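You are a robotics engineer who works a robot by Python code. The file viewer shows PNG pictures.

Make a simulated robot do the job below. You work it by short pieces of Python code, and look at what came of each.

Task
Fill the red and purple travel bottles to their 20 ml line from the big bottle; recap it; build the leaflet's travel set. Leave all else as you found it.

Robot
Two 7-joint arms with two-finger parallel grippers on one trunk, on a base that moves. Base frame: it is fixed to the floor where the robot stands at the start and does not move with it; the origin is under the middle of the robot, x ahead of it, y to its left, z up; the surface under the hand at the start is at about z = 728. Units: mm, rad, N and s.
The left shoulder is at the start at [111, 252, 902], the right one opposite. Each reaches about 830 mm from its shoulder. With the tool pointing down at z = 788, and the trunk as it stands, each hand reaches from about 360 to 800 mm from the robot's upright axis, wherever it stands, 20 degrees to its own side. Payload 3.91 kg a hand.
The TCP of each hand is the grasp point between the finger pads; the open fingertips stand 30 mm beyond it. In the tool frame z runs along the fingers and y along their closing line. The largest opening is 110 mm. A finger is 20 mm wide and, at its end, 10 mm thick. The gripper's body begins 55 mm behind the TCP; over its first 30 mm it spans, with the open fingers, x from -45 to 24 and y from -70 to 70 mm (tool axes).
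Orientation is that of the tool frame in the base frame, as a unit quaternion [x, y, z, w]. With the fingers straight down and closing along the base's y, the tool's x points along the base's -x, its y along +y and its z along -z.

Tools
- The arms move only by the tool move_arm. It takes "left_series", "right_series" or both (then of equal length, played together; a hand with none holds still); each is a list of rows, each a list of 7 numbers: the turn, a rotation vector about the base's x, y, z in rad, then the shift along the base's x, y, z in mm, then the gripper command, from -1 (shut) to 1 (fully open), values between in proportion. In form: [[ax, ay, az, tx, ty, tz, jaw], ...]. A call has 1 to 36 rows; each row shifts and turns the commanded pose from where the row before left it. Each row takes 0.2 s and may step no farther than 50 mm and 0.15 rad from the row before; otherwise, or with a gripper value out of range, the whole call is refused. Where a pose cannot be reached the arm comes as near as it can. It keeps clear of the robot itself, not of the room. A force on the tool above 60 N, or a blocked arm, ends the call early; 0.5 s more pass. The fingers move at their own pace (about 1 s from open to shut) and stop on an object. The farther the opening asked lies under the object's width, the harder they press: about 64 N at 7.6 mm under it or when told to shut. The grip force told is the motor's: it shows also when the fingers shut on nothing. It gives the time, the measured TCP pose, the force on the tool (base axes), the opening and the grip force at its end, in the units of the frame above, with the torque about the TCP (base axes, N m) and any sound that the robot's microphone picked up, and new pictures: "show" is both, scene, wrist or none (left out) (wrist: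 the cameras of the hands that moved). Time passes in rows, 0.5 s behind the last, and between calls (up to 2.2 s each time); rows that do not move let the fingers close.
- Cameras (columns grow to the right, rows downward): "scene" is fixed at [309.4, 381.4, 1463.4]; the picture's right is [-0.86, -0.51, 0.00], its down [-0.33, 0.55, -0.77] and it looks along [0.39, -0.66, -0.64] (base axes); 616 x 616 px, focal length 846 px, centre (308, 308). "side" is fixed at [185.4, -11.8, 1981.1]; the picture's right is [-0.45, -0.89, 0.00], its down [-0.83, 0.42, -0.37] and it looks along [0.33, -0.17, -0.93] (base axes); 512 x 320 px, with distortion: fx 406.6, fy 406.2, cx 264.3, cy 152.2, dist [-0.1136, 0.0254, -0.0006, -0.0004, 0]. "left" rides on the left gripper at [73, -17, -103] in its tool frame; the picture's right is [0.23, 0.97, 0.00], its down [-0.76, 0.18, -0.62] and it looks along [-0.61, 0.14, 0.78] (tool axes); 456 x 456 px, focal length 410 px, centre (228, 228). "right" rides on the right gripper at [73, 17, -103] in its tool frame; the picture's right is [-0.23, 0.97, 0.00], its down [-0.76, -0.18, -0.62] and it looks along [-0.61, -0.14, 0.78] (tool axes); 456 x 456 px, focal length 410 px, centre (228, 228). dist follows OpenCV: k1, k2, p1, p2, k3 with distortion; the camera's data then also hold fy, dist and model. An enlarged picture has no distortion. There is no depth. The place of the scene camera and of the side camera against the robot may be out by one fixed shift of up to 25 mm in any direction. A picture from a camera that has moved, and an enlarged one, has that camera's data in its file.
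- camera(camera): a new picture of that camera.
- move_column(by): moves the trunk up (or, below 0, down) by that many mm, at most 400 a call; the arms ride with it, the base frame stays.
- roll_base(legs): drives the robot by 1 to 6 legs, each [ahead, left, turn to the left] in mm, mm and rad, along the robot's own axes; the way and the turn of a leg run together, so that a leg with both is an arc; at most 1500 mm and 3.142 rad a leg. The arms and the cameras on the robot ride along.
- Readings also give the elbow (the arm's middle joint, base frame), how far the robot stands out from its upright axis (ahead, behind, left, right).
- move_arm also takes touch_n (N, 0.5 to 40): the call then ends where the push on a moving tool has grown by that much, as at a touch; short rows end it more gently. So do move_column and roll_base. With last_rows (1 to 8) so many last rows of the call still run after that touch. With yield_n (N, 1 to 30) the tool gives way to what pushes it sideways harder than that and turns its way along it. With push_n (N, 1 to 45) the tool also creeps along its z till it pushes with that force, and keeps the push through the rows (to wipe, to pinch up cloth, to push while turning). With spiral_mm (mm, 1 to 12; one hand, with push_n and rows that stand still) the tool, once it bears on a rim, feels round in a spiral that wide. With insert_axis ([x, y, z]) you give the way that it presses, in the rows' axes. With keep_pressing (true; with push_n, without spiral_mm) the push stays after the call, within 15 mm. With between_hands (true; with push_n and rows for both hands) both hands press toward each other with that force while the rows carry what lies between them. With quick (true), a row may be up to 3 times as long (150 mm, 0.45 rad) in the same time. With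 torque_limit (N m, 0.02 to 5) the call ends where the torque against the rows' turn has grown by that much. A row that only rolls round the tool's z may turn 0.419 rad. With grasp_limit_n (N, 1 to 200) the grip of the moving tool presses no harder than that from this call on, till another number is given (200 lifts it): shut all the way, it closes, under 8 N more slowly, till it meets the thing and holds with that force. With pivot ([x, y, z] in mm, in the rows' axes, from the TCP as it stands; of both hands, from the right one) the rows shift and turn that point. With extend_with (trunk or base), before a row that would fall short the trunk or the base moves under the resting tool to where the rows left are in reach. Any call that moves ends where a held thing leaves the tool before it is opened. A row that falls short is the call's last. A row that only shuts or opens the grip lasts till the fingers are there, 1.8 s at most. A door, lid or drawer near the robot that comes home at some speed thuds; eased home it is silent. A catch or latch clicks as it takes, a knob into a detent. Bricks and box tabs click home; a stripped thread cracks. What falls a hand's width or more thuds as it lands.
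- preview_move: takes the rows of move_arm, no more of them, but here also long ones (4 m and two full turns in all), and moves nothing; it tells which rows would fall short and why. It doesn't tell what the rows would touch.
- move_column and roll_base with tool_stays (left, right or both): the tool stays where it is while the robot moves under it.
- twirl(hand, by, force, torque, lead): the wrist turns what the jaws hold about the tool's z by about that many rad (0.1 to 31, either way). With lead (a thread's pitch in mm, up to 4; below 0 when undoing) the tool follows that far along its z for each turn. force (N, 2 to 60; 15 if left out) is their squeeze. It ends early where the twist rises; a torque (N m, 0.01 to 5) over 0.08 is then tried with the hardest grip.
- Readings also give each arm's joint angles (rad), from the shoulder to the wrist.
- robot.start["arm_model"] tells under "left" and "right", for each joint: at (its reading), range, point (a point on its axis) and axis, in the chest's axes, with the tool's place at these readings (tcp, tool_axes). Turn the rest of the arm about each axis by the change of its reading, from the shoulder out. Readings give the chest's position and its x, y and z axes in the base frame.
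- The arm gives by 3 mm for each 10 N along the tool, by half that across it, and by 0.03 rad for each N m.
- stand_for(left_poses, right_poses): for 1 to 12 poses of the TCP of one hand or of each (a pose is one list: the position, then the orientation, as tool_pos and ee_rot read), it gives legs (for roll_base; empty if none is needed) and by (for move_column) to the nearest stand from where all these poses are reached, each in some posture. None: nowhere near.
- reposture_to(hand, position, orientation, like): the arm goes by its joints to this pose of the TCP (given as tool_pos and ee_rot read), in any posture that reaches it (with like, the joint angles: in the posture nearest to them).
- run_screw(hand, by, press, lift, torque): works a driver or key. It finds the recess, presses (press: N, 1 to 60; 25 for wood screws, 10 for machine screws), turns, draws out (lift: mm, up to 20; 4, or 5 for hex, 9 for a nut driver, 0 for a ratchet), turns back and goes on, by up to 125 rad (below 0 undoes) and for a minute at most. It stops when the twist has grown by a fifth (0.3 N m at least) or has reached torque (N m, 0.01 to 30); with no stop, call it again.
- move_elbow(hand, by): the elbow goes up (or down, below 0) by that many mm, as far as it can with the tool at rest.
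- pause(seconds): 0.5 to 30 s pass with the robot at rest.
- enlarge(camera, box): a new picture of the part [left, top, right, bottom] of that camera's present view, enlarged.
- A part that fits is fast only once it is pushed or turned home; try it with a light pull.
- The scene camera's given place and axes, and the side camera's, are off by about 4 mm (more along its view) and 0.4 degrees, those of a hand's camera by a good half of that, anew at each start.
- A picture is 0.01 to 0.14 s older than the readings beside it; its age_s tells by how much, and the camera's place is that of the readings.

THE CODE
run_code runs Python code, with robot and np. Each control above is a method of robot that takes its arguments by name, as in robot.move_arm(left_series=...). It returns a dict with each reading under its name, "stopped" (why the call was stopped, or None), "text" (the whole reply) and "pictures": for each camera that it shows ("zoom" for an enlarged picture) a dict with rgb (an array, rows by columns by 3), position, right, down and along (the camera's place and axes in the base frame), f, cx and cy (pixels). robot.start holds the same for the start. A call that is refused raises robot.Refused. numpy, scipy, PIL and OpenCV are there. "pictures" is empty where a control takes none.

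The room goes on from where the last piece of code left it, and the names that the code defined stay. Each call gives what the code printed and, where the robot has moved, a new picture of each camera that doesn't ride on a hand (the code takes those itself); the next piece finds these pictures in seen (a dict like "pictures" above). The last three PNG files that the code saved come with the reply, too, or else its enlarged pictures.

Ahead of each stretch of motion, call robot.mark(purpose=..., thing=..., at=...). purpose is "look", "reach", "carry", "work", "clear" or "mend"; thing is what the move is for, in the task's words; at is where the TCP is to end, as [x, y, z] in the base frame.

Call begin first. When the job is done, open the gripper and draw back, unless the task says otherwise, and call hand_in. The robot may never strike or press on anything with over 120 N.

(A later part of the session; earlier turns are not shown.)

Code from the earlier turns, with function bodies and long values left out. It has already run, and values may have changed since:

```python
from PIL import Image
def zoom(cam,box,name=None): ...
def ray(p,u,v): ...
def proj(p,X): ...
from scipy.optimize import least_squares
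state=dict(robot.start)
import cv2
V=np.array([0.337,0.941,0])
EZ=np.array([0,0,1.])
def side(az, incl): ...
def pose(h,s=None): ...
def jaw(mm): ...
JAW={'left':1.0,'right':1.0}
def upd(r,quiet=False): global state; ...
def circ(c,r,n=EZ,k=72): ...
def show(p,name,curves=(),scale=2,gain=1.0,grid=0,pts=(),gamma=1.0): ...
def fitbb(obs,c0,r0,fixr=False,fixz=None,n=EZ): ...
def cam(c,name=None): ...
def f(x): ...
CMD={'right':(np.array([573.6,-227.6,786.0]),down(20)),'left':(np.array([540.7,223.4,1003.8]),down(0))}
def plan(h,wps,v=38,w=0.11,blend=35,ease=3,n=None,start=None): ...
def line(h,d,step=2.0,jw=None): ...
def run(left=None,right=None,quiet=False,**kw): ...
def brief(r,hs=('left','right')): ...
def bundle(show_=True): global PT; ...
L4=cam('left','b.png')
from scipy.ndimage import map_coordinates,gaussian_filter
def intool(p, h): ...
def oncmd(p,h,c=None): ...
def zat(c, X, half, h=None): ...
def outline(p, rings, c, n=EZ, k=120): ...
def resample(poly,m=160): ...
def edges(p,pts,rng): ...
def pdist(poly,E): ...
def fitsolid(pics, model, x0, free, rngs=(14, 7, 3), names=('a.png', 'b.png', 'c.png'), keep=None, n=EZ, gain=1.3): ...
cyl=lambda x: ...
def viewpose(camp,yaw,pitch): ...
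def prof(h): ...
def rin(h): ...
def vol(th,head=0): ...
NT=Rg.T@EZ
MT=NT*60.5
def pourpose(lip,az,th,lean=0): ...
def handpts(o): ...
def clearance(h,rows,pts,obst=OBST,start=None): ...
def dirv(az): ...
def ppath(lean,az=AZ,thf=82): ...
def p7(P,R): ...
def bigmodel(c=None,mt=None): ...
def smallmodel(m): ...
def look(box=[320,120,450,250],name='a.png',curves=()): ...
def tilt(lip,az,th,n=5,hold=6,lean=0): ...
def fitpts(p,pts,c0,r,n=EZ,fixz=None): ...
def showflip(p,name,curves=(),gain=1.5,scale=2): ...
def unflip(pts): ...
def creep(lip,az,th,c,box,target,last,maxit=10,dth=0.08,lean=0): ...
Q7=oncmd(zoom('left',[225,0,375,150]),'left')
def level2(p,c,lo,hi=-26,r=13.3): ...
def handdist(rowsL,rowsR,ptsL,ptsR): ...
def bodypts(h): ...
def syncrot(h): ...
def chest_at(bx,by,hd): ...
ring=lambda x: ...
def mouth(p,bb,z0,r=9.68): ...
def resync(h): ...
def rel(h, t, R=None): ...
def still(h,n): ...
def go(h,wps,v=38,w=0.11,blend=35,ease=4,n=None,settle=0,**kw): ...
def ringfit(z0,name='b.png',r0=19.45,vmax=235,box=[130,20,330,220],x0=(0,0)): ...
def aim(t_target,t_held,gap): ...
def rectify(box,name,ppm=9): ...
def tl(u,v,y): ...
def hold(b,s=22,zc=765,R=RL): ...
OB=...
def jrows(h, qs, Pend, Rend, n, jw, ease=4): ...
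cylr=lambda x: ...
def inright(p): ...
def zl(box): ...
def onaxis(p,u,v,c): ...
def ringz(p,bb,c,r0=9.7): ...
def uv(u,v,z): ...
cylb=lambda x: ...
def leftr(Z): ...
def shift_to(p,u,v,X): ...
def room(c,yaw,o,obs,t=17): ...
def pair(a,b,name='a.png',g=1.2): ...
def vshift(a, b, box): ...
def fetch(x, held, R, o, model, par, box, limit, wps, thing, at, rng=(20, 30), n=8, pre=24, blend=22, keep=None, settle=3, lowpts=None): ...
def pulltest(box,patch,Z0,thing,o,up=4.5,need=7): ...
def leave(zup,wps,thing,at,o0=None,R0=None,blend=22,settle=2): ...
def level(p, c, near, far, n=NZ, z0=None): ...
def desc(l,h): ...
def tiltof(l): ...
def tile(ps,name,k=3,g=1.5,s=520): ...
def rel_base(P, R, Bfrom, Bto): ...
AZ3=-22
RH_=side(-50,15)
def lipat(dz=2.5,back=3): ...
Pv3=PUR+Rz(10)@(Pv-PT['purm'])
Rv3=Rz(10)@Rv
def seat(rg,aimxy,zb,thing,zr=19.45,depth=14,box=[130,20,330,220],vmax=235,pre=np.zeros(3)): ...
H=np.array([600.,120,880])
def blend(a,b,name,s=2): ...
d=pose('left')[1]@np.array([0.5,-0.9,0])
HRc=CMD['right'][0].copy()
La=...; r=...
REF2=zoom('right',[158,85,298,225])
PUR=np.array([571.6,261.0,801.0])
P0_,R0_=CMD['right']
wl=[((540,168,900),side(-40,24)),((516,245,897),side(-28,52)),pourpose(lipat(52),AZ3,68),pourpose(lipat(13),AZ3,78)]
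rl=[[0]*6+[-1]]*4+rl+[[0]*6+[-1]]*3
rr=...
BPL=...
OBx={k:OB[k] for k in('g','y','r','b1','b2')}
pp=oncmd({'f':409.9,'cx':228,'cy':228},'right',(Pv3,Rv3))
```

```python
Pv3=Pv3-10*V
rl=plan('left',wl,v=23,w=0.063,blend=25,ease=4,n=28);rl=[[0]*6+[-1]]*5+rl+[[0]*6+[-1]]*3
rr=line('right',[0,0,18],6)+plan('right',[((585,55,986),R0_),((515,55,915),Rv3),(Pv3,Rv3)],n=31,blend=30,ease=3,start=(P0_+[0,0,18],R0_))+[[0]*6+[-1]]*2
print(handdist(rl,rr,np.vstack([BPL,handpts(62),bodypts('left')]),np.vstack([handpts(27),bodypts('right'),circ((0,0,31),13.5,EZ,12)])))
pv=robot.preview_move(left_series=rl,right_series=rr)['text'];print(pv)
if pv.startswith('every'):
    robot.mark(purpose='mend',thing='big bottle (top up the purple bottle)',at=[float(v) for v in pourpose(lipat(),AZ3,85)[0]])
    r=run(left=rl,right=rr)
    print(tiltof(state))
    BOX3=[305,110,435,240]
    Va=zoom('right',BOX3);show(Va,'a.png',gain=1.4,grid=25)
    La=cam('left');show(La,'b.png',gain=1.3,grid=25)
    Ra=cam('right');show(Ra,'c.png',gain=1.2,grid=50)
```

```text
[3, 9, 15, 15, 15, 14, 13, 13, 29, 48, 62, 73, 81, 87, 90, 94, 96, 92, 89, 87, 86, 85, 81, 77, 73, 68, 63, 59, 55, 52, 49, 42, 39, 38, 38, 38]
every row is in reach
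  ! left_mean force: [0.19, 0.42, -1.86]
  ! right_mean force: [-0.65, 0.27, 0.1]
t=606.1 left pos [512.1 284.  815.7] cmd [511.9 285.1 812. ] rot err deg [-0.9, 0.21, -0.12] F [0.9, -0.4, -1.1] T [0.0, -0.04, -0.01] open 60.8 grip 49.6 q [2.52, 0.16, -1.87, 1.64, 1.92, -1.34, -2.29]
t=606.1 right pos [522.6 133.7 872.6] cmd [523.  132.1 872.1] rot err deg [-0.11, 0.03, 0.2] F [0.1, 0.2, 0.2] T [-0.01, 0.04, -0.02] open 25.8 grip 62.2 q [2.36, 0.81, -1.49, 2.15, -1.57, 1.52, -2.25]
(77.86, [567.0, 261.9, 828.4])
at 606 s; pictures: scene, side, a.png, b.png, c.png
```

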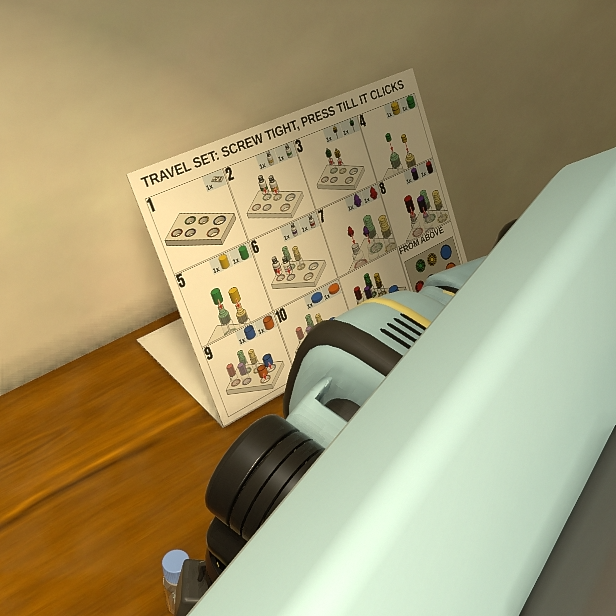

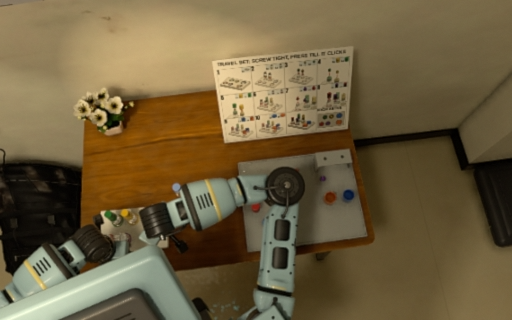

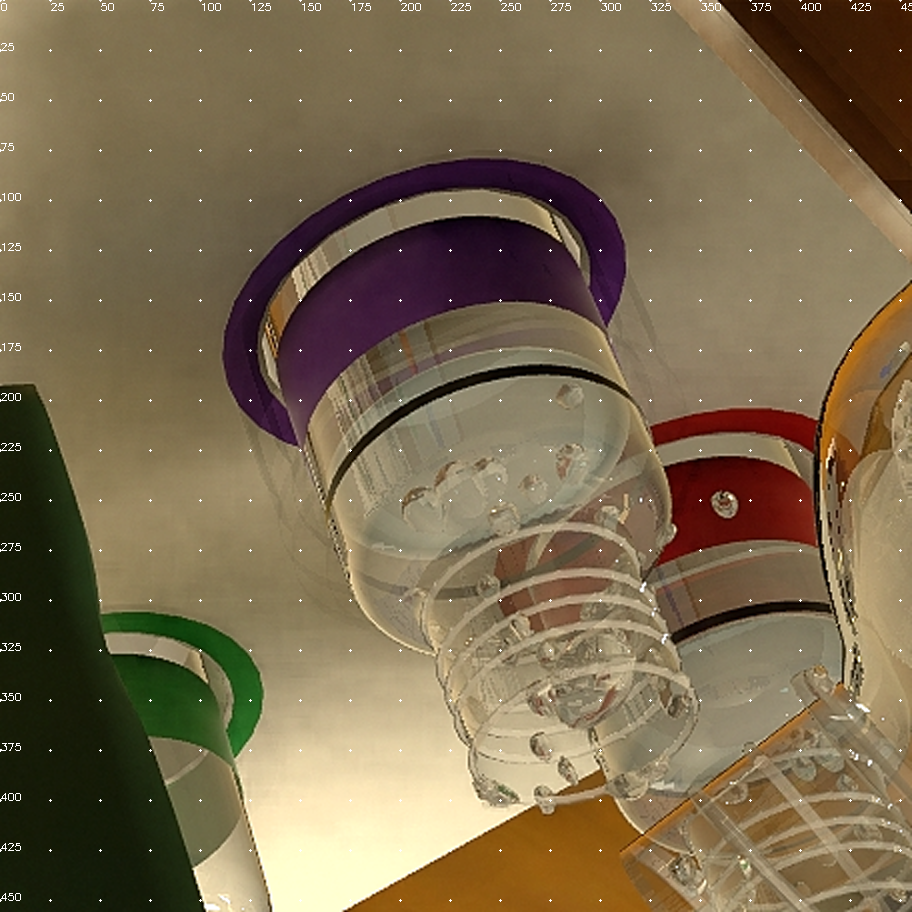

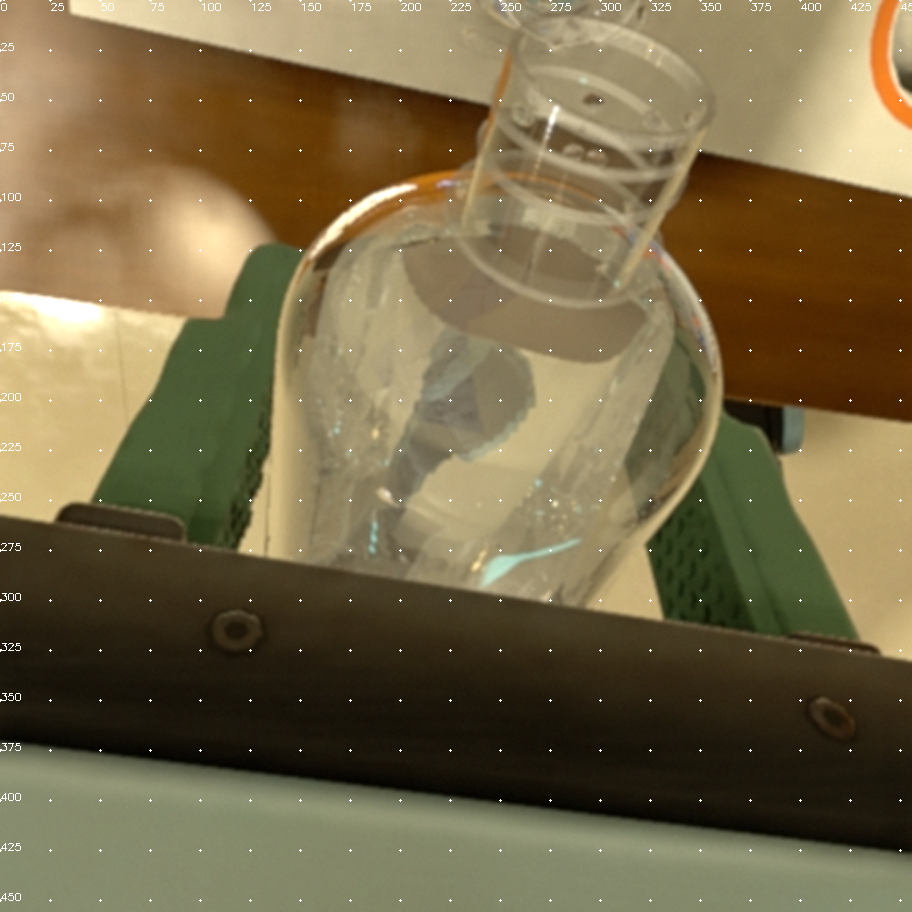

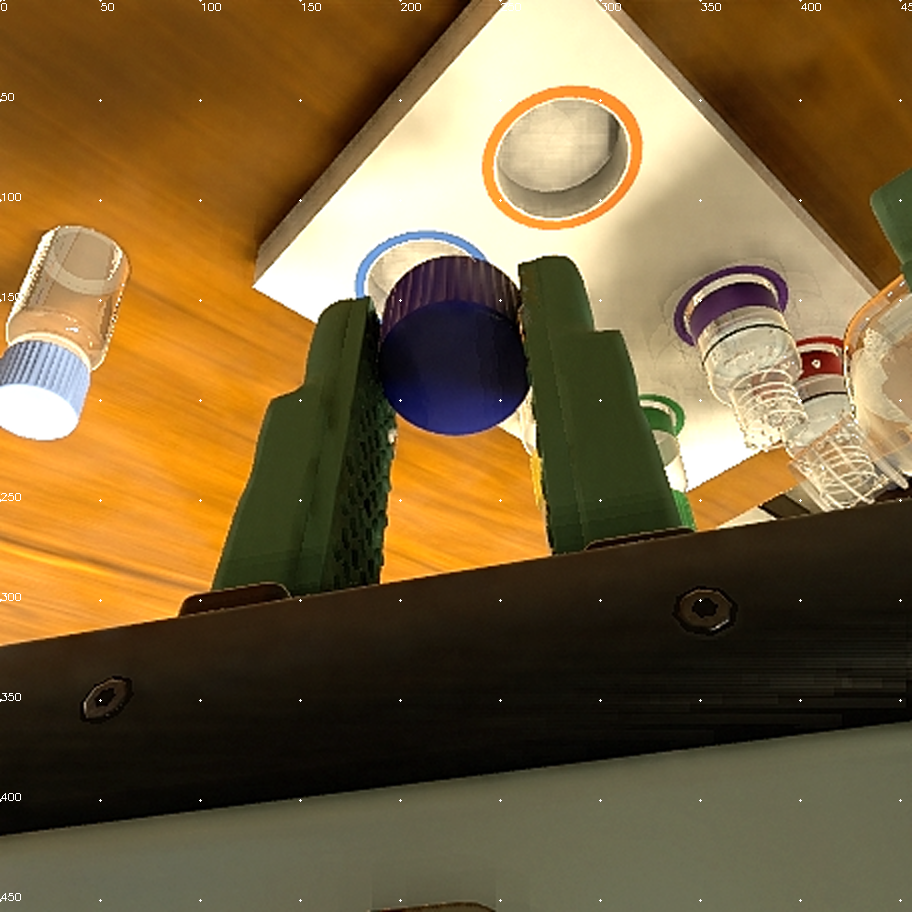

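```python
Vb=zoom('right',[360,175,456,271]);show(Vb,'a.png',gain=1.4,grid=25)
Lz=zoom('left',[225,0,365,140]);show(Lz,'b.png',gain=1.4,grid=25)
show(Q7,'c.png',gain=1.4,grid=25);print(Q7['f'],Q7['cx'],Q7['cy'])
```

```text
1246.1 9.1 693.1
at 606 s; pictures: a.png, b.png, c.png
```

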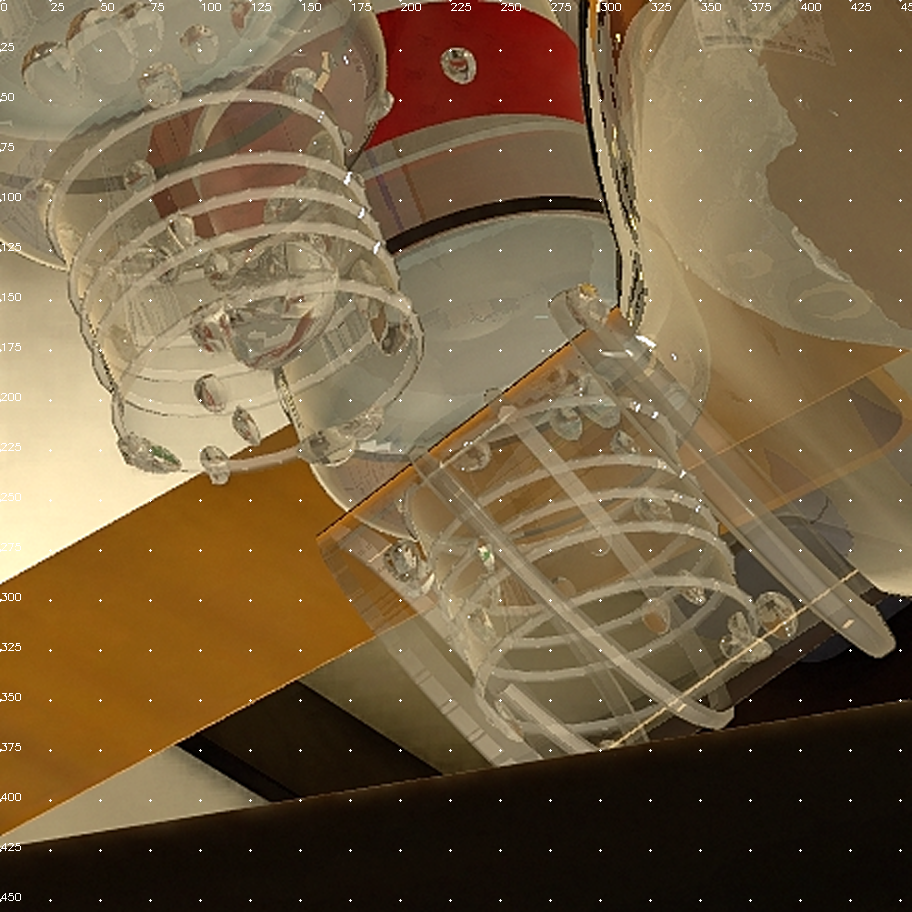

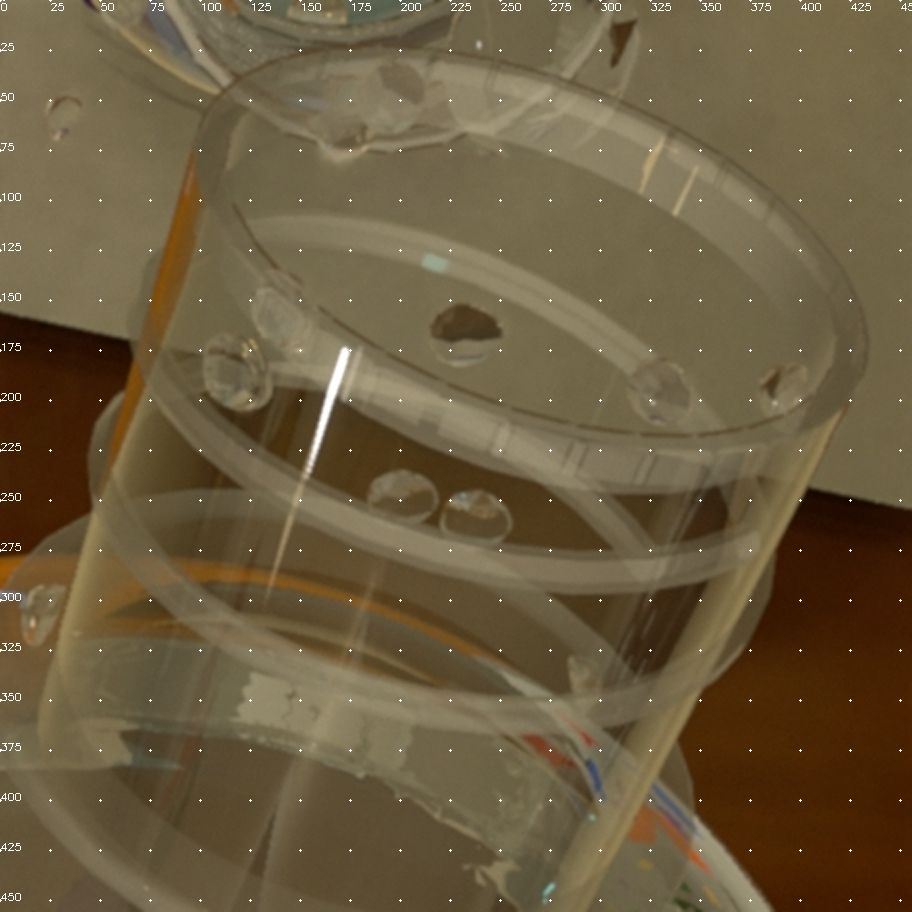

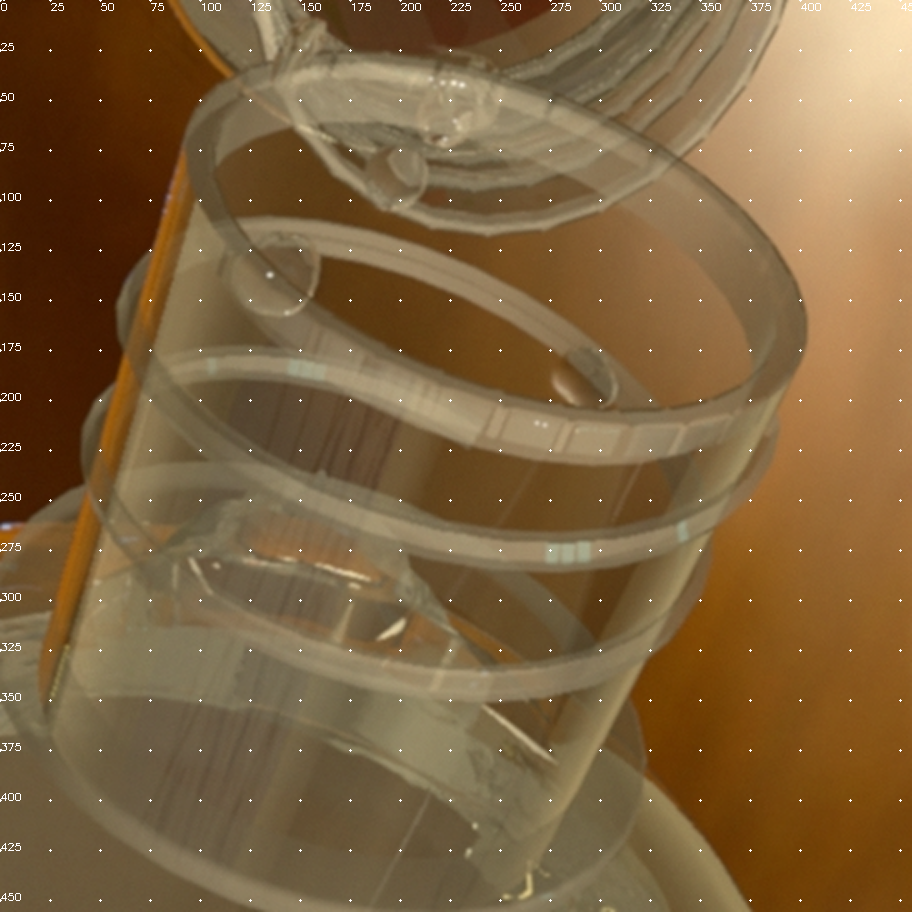

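```python
def lipfit(Vb,sbb,corner,Lz,bbb,arc):
    Rl=pose('left')[1];nb=Rl@NT
    pr=oncmd(Vb,'right',(CMD['right'][0],pose('right')[1]));pl=oncmd(Lz,'left',(CMD['left'][0],Rl))
    S=np.array(fitbb([(pr,sbb)],PUR,9.68,fixr=True)[0][:3])
    o=fitbb([(pl,bbb)],CMD['left'][0]+Rl@MT,10.8,fixr=True,n=nb);B=np.array(o[0][:3]);print('small',S,'big',o)
    def f(D):
        c=S+D;uv_=proj(pr,circ(c,10.8,nb,361));sil=np.vstack([uv_,proj(pr,circ(c-10*nb,10.8,nb,361))])
        ax=proj(pr,c)-proj(pr,c-10*nb);ax/=np.linalg.norm(ax);nr=np.array([ax[1],-ax[0]]);nr*=np.sign(nr@(np.array(corner)-proj(pr,c)))
        k=uv_[np.argmax(uv_@nr)];e1=(k-corner)*0.14
        e2=[]
        for u,v in arc:
            oo,d=ray(pl,u,v);Sc=B-D;X=oo+d*(Sc[2]-oo[2])/d[2];e2.append((np.linalg.norm(X-Sc)-9.68)*0.7)
        return np.r_[e1,e2]
    s=least_squares(f,np.array([-4.,2,26]));D=s.x;dn=-EZ-nb*(-EZ@nb);dn/=np.linalg.norm(dn);lip=D+10.8*dn
    print('residuals',np.round(s.fun,2).tolist());print('lip: ahead %.1f left %.1f up %.1f'%(lip@dirv(AZ3),lip@dirv(AZ3+90),lip[2]))
    return lip,S
lipm,Sp=lipfit(Vb,[55,212,139,237],np.array([158,269.]),Lz,[95,434,23,245],[(112,42),(135,60),(200,75),(240,67),(275,47),(295,25),(305,6)])
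print('commanded lip',lipat(13)-PUR)
```

```text
small [572.8 259.5 802.3] big ([563.86, 261.56, 827.4, 10.8], [-0.23, 0.24, 0.39, -0.34, -0.0])
residuals [0.39, -0.07, -0.34, -0.3, -0.17, 0.01, 0.14, 0.08, -0.07]
lip: ahead -2.3 left -2.7 up 16.6
commanded lip [-2.8  1.1 13. ]
at 606 s; pictures: none, as the robot has not moved
```

```python
lipC=lipat(4.0)-0.8*dirv(AZ3)+2.6*dirv(AZ3+90)+[0,0,-3.6]
r=run(left=plan('left',[pourpose(lipC,AZ3,82)],n=8,ease=3)+still('left',3))
print(tiltof(state))
Vb=zoom('right',[360,165,456,261]);show(Vb,'a.png',gain=1.4,grid=25)
Lz=zoom('left',[225,0,365,140]);show(Lz,'b.png',gain=1.4,grid=25)
BOX3=[335,135,415,215];V0p=zoom('right',BOX3);show(V0p,'c.png',gain=1.4,grid=25)
```

```text
! left_mean force: [0.2, -0.02, -1.62]
t=608.5 left pos [511.6 286.4 806.4] cmd [512.1 287.8 803.7] rot err deg [-1.0, 0.08, 0.0] F [0.6, 0.3, -1.4] T [0.04, -0.05, 0.02] open 60.8 grip 50.4 q [2.49, 0.14, -1.87, 1.58, 1.95, -1.39, -2.32]
(81.71, [567.2, 264.1, 815.1])
at 609 s; pictures: scene, side, a.png, b.png, c.png
```

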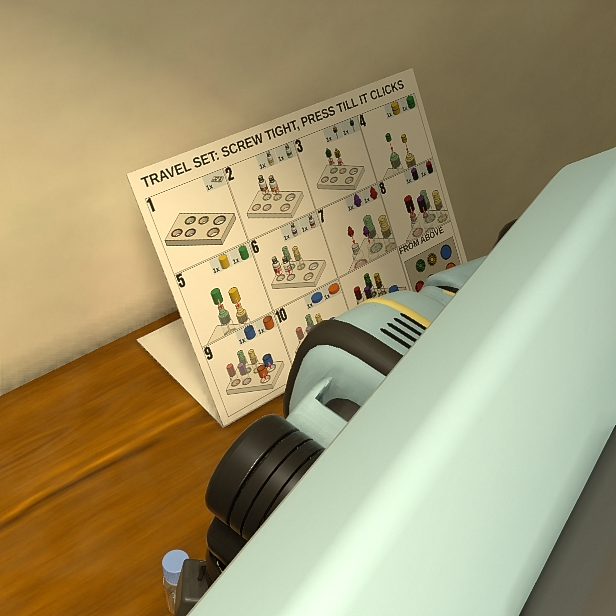

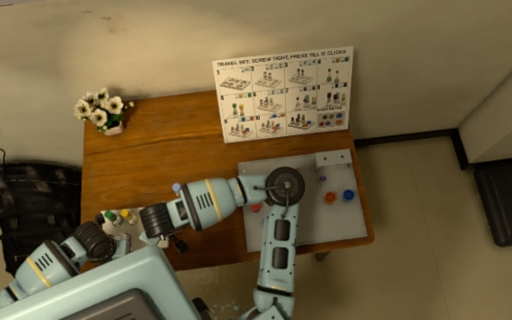

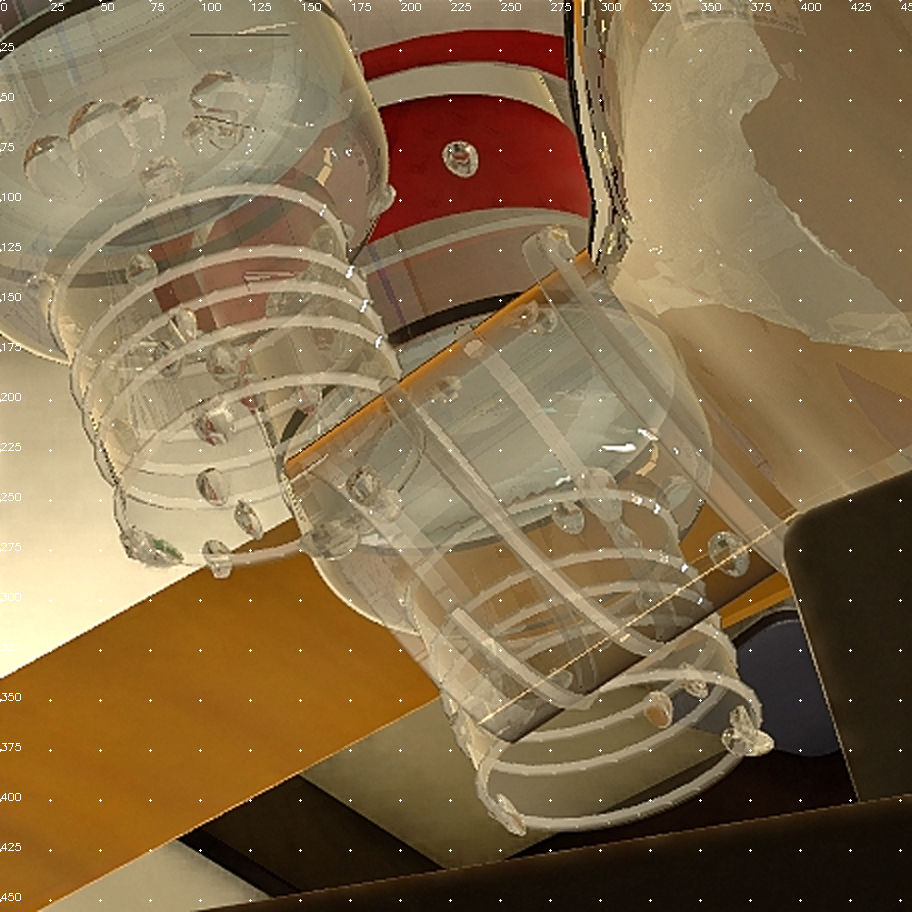

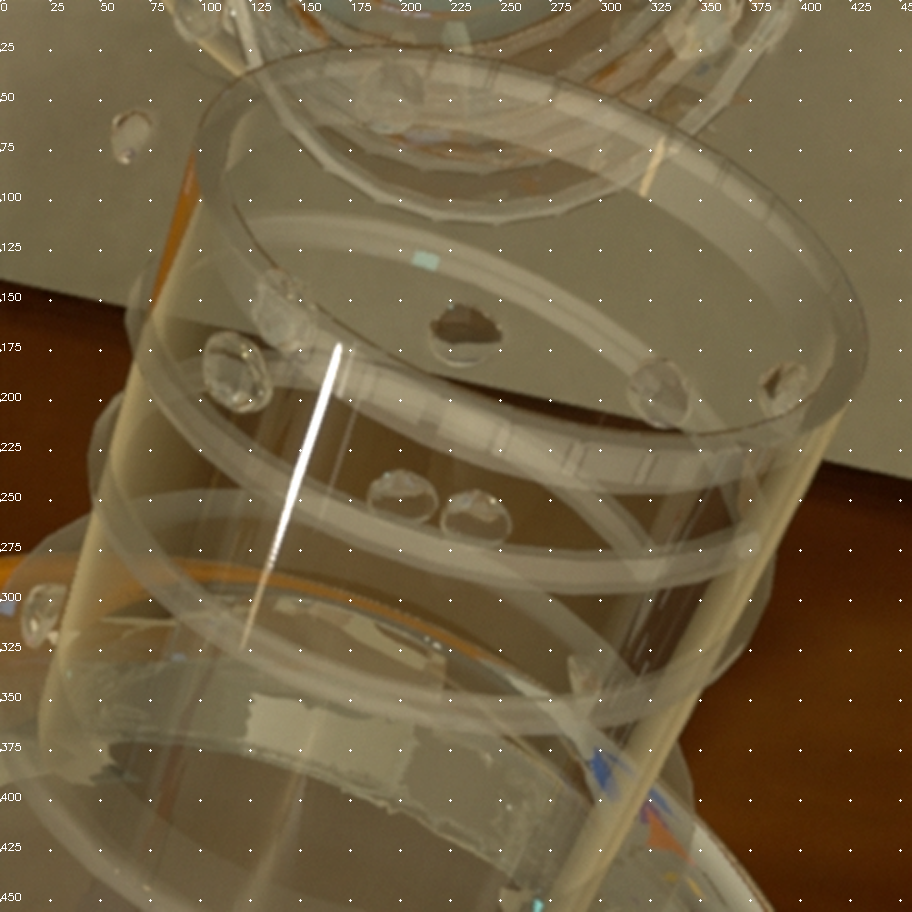

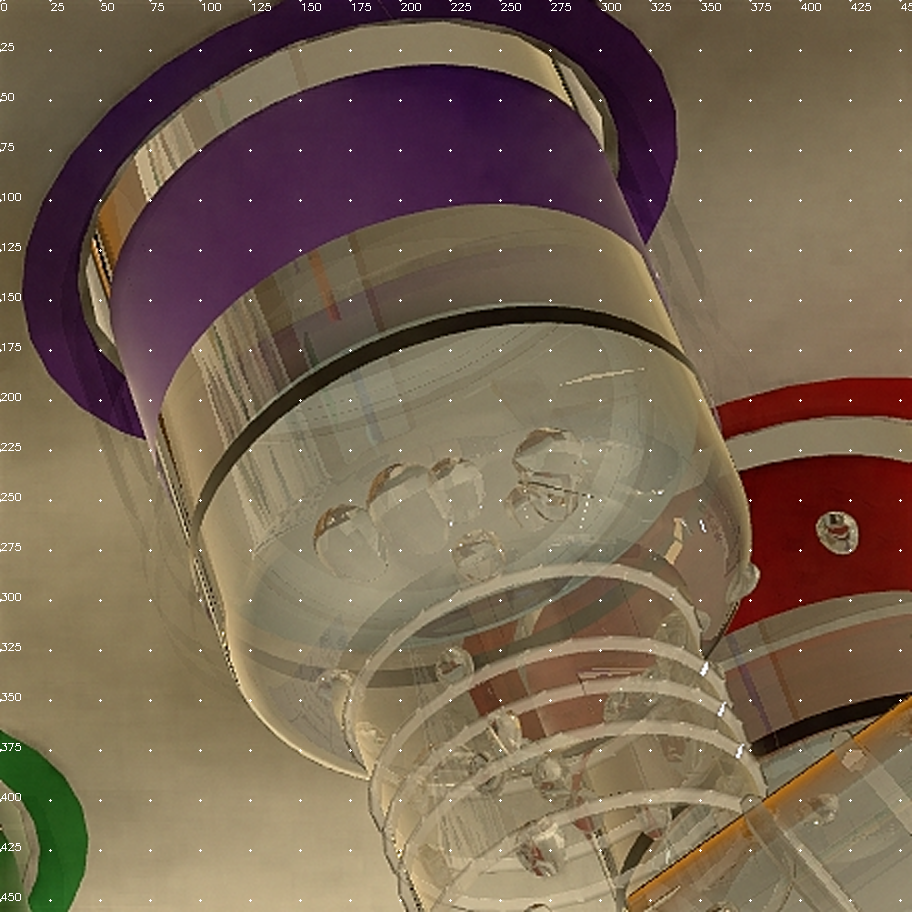

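```python
r=robot.pause(seconds=3);upd(r,True);print(r['left_mean force'])
V1p=zoom('right',BOX3);show(V1p,'c.png',gain=1.4,grid=25)
V1r=zoom('right',[376,170,456,250]);show(V1r,'a.png',gain=1.4,grid=25)
lipm,Sp=lipfit(Vb,[57,213,186,284],np.array([141,232.]),Lz,[95,434,23,245],[(124,35),(140,65),(165,88),(200,105),(245,112),(300,100),(345,70),(375,35)])
```

```text
[0.05, 0.1, -1.81]
small [573.3 260.4 801.5] big ([564.97, 263.99, 815.23, 10.8], [-0.23, 0.24, 0.39, -0.34, -0.0])
residuals [0.58, -0.06, -0.31, -0.2, -0.21, -0.22, -0.13, -0.01, 0.03, 0.04]
lip: ahead -3.5 left -1.0 up 3.5
at 612 s; pictures: scene, side, c.png, a.png
```

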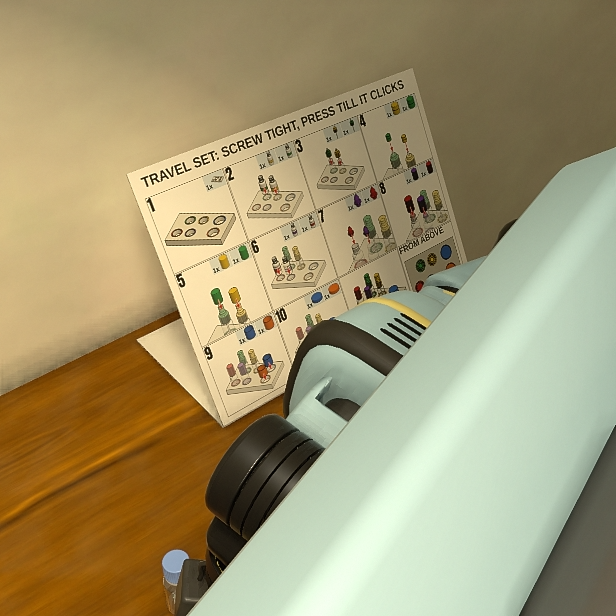

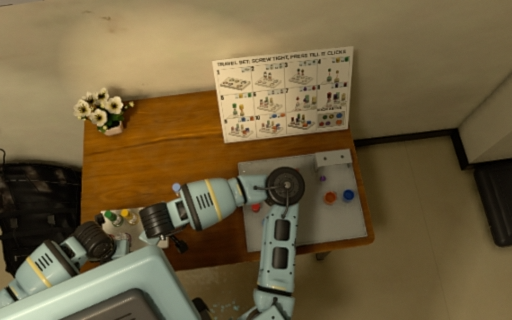

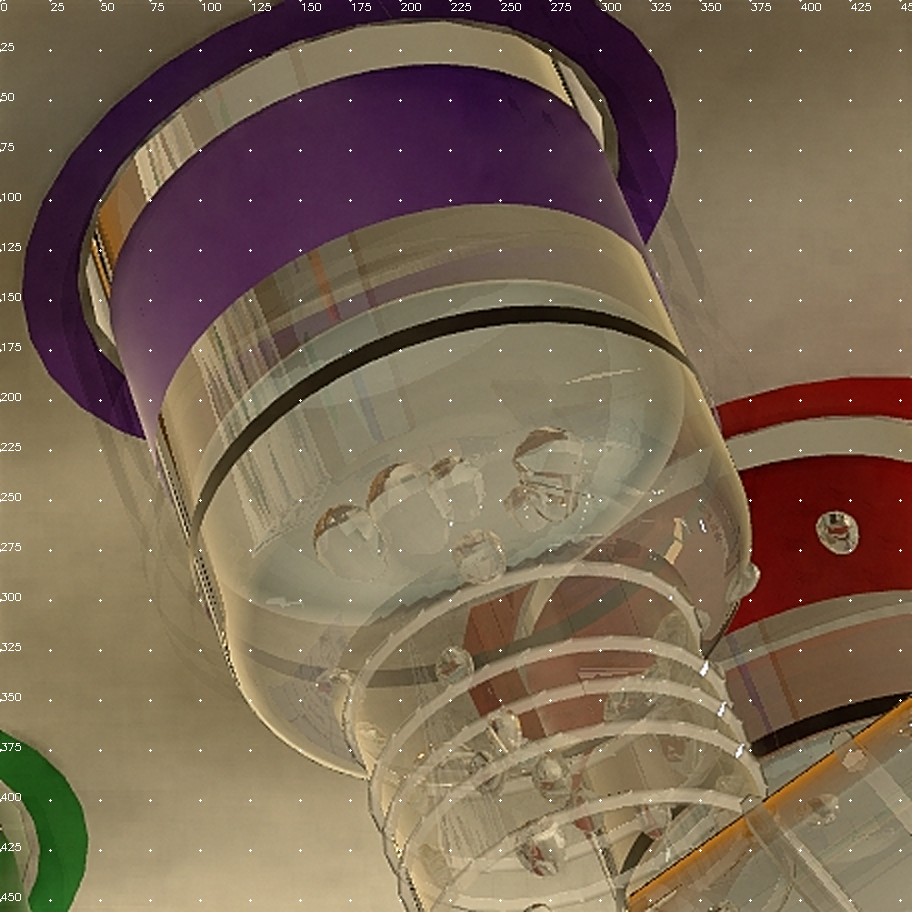

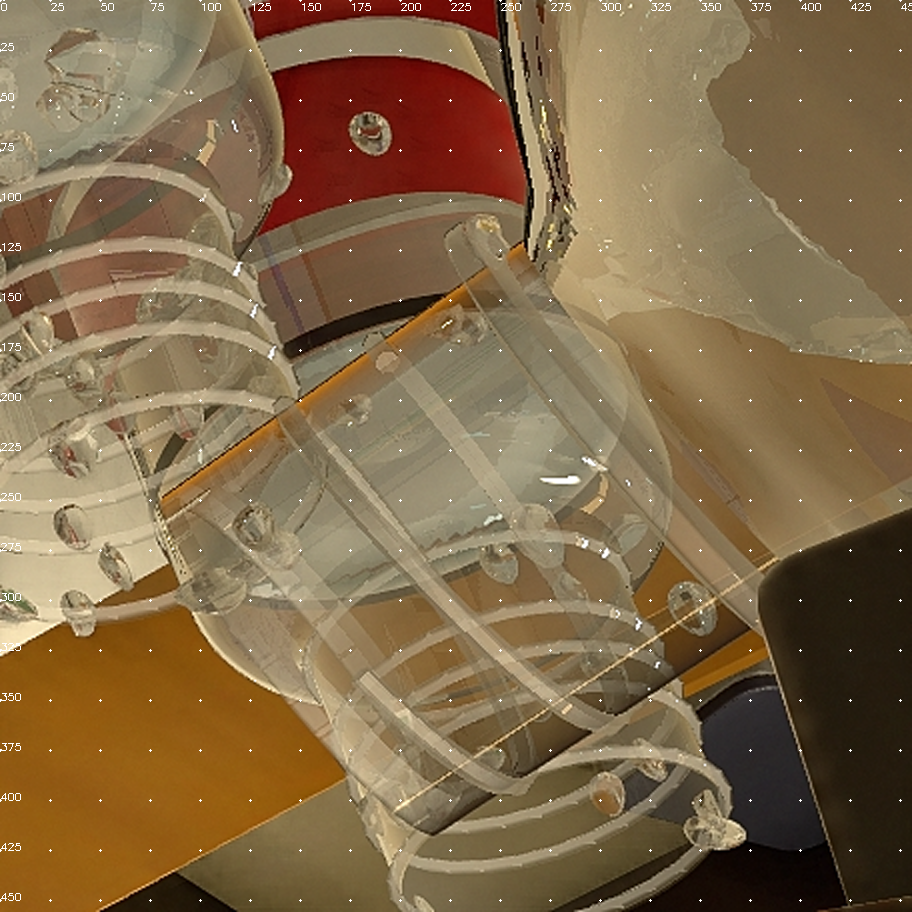

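```python
def plevel(p):
    # rows of the liquid's near edge against the line's, along the line's arc
    im=gaussian_filter(p['rgb'].astype(float).sum(2),1.0);xs=np.arange(215,305)
    yl=np.array([145+np.argmin(im[145:185,x]) for x in xs]);yl=np.polyval(np.polyfit(xs,yl,2),xs)
    ds=np.arange(-30,30.1,.5);pr=np.array([np.median(map_coordinates(im,[yl+d_,xs],order=1)) for d_ in ds]);g=np.gradient(pr)
    g[np.abs(ds)<6.5]=0;g[ds<-24]=0;i=g.argmax();return float(ds[i]),round(float(g[i]),1),int(pr[ds==-10][0]),int(pr[ds==9][0])
print(plevel(V0p),plevel(V1p))
lipC=lipC+0.6*dirv(AZ3+90)+[0,0,-0.6]
def dif(a,b):
    A=cv2.GaussianBlur(a['rgb'].astype(float).sum(2),(0,0),1.5)[125:330,110:340];B=cv2.GaussianBlur(b['rgb'].astype(float).sum(2),(0,0),1.5)[125:330,110:340]
    return round(float(np.mean(np.abs(A*B.mean()/A.mean()-B)>14)),3)
print(dif(V0p,V1p))
robot.mark(purpose='work',thing='pour: big bottle into purple bottle',at=[float(v) for v in pourpose(lipC,AZ3,85)[0]])
r=run(left=plan('left',[pourpose(lipC,AZ3,83.8)],n=8,ease=3)+still('left',6),quiet=True)
th=83.8;shots=[]
p=zoom('right',BOX3);print(r['clock'],th,tiltof(state),plevel(p),dif(p,V1p));shots.append(p)
Vn=zoom('right',[360,165,456,261]);show(Vn,'a.png',gain=1.4,grid=25);Lz=zoom('left',[225,0,365,140]);show(Lz,'b.png',gain=1.4,grid=25);show(p,'c.png',gain=1.4,grid=25)
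```

```text
(-8.0, 5.2, 188, 249) (-19.0, 12.2, 242, 258)
0.236
614.4 83.8 (83.64, [568.2, 265.9, 814.7]) (-16.5, 6.2, 235, 251) 0.002
at 614 s; pictures: scene, side, a.png, b.png, c.png
```

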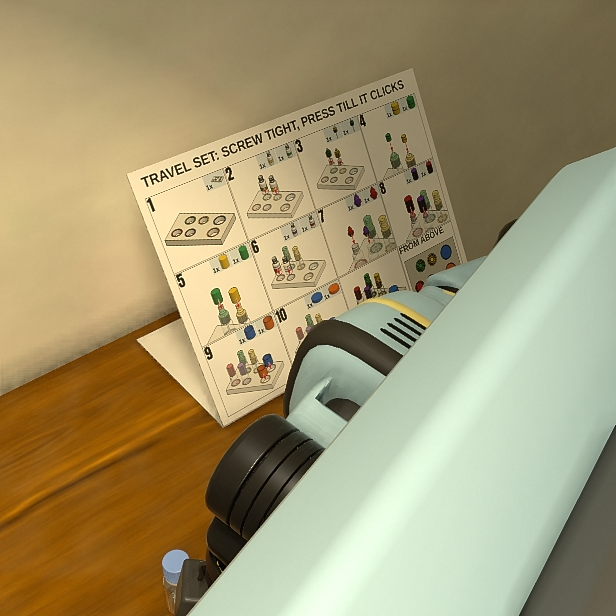

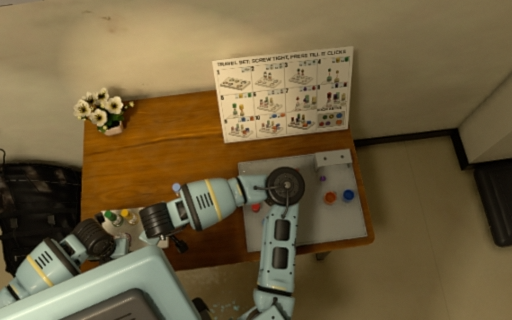

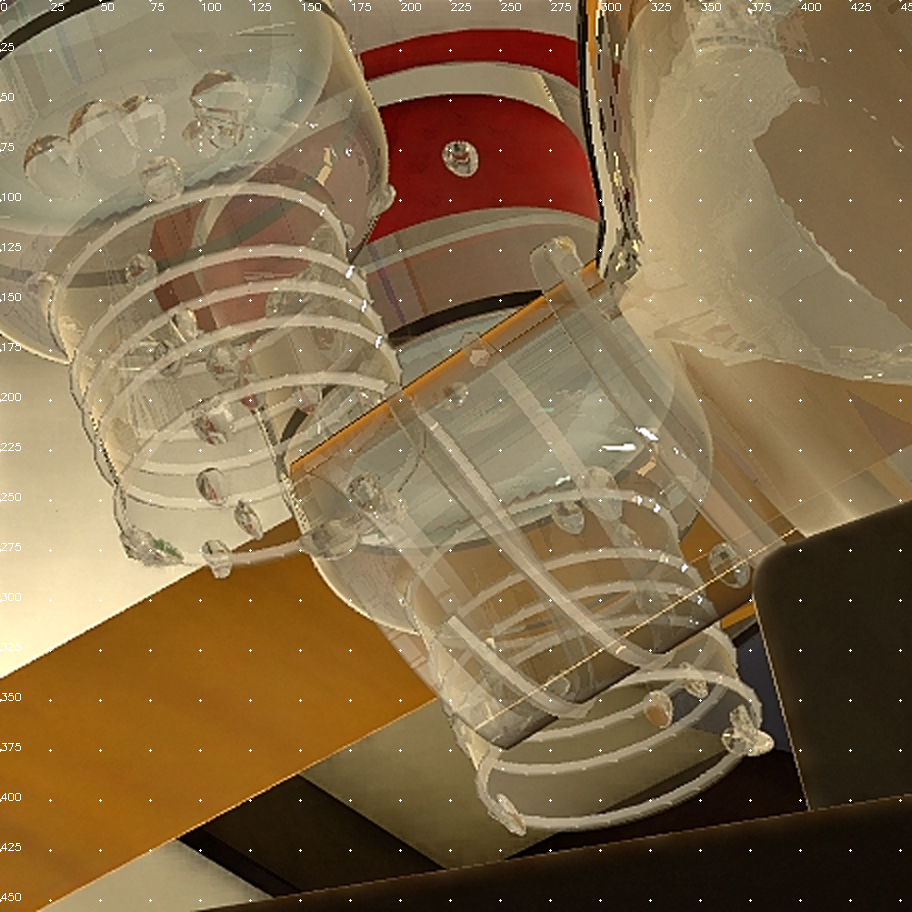

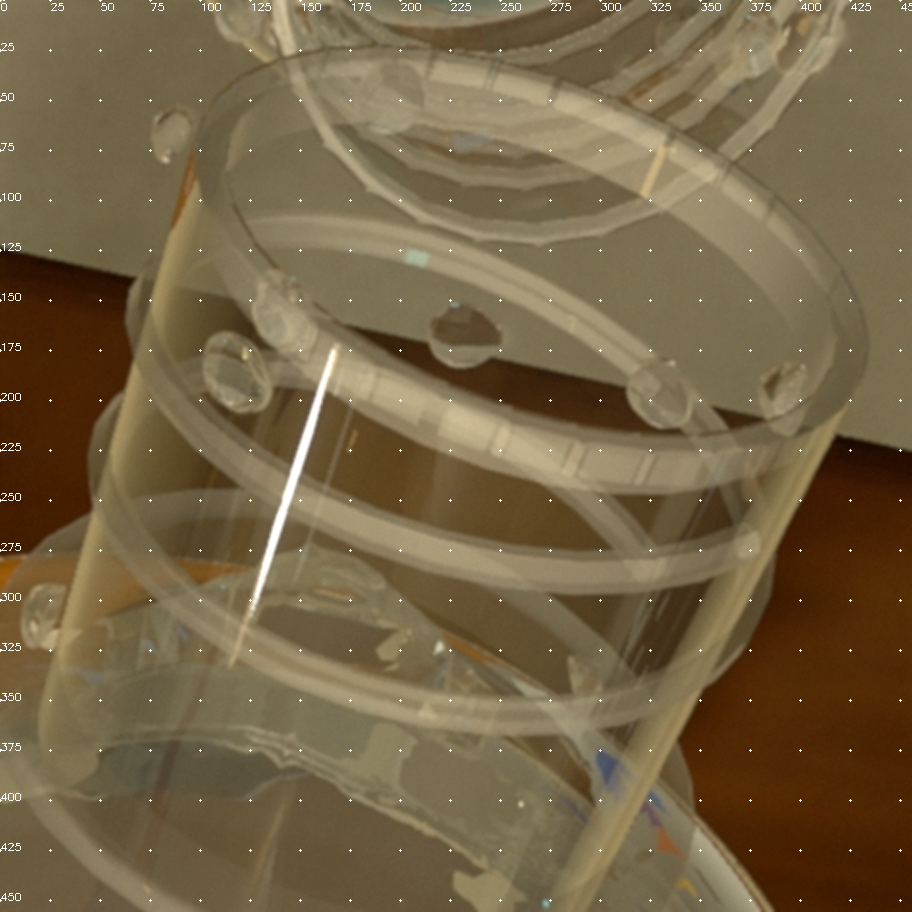

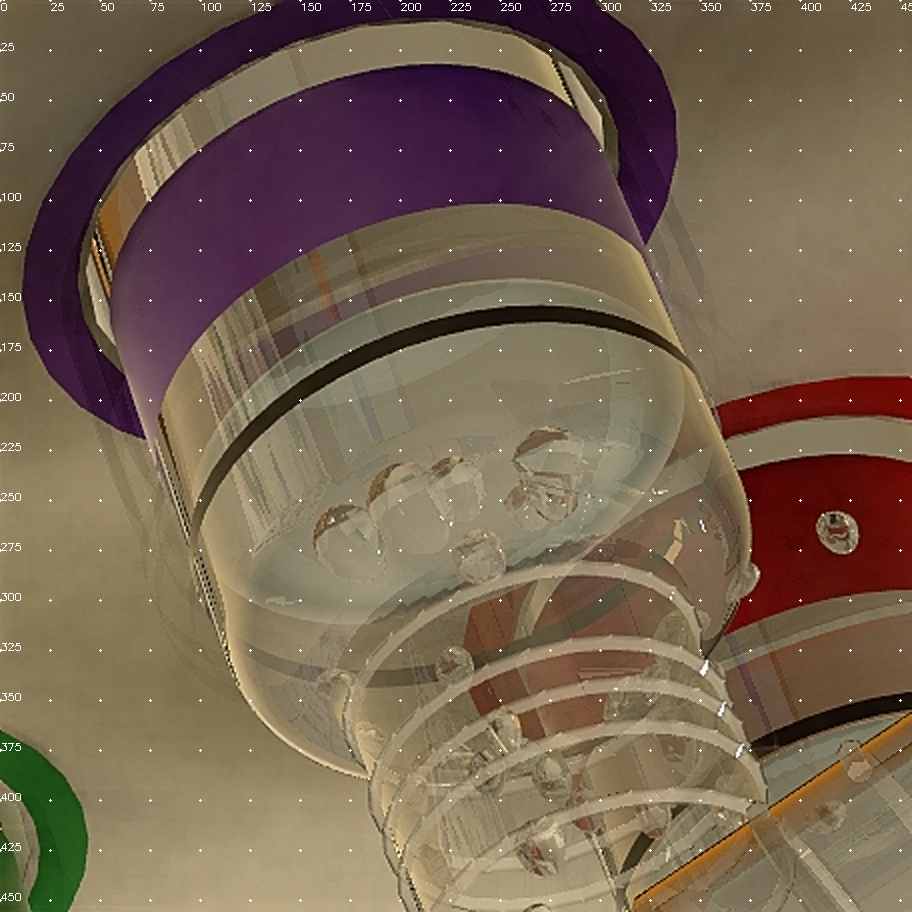

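```python
def prof2(p):
    im=gaussian_filter(p['rgb'].astype(float).sum(2),1.0);xs=np.arange(215,305)
    yl=np.array([145+np.argmin(im[145:185,x]) for x in xs]);yl=np.polyval(np.polyfit(xs,yl,2),xs)
    ds=np.arange(-30,40.1,1.);pr=np.array([np.median(map_coordinates(im,[yl+d_,xs],order=1)) for d_ in ds])
    return ds,pr/np.mean(im[60:90,200:260])
ds,pr0=prof2(p);dark=pr0[(ds>=-27)&(ds<=-22)].mean();brightv=pr0[(ds>=8)&(ds<=14)].mean();print(dark,brightv)
def edge(p):
    ds,pr=prof2(p);mid=(dark+brightv)/2
    for d_ in list(range(-22,-6))+list(range(7,36)):
        if pr[(ds>=d_)&(ds<=d_+1)].min()>mid: return d_
    return 36
print(edge(V0p),edge(V1p),edge(p))
flow=0;last=edge(p);shots=[];th=84.0
for i in range(22):
    r=run(left=plan('left',[pourpose(lipC,AZ3,th)],n=3,ease=0),quiet=True)
    p=zoom('right',BOX3);e=edge(p);df=dif(p,V1p);shots.append(p);print(r['clock'],round(th,2),tiltof(state)[0],e,df)
    if df>0.03: flow+=1
    if e>=8 or flow>=5 or th>86.3: break
    if flow==0: th+=0.15
    elif flow>=2 and e<=last and e<7: th+=0.08
    last=e
TH_END=th
r=run(left=plan('left',[pourpose(lipC+[0,0,0.5],AZ3,81.5)],n=3,ease=0)+still('left',3),quiet=True)
pa=zoom('right',BOX3);r=robot.pause(seconds=4);upd(r,True)
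p=zoom('right',BOX3);print('after',edge(pa),'settled',edge(p),plevel(p));show(p,'c.png',gain=1.4,grid=25)
tile(shots[-5:]+[pa],'a.png');Vn=zoom('right',[320,120,456,256]);show(Vn,'b.png',gain=1.4)
```

```text
1.87679517375357 2.3569541071771067
7 -18 -16
615.5 84.0 83.84 -16 0.003
616.8 84.15 83.86 -16 0.003
618.4 84.3 84.32 -17 0.014
619.7 84.45 84.16 -16 0.003
621.4 84.6 84.66 7 0.353
622.7 84.6 84.64 7 0.334
624.1 84.6 84.64 13 0.401
after 16 settled 7 (7.0, 3.6, 219, 272)
at 630 s; pictures: scene, side, c.png, a.png, b.png
```

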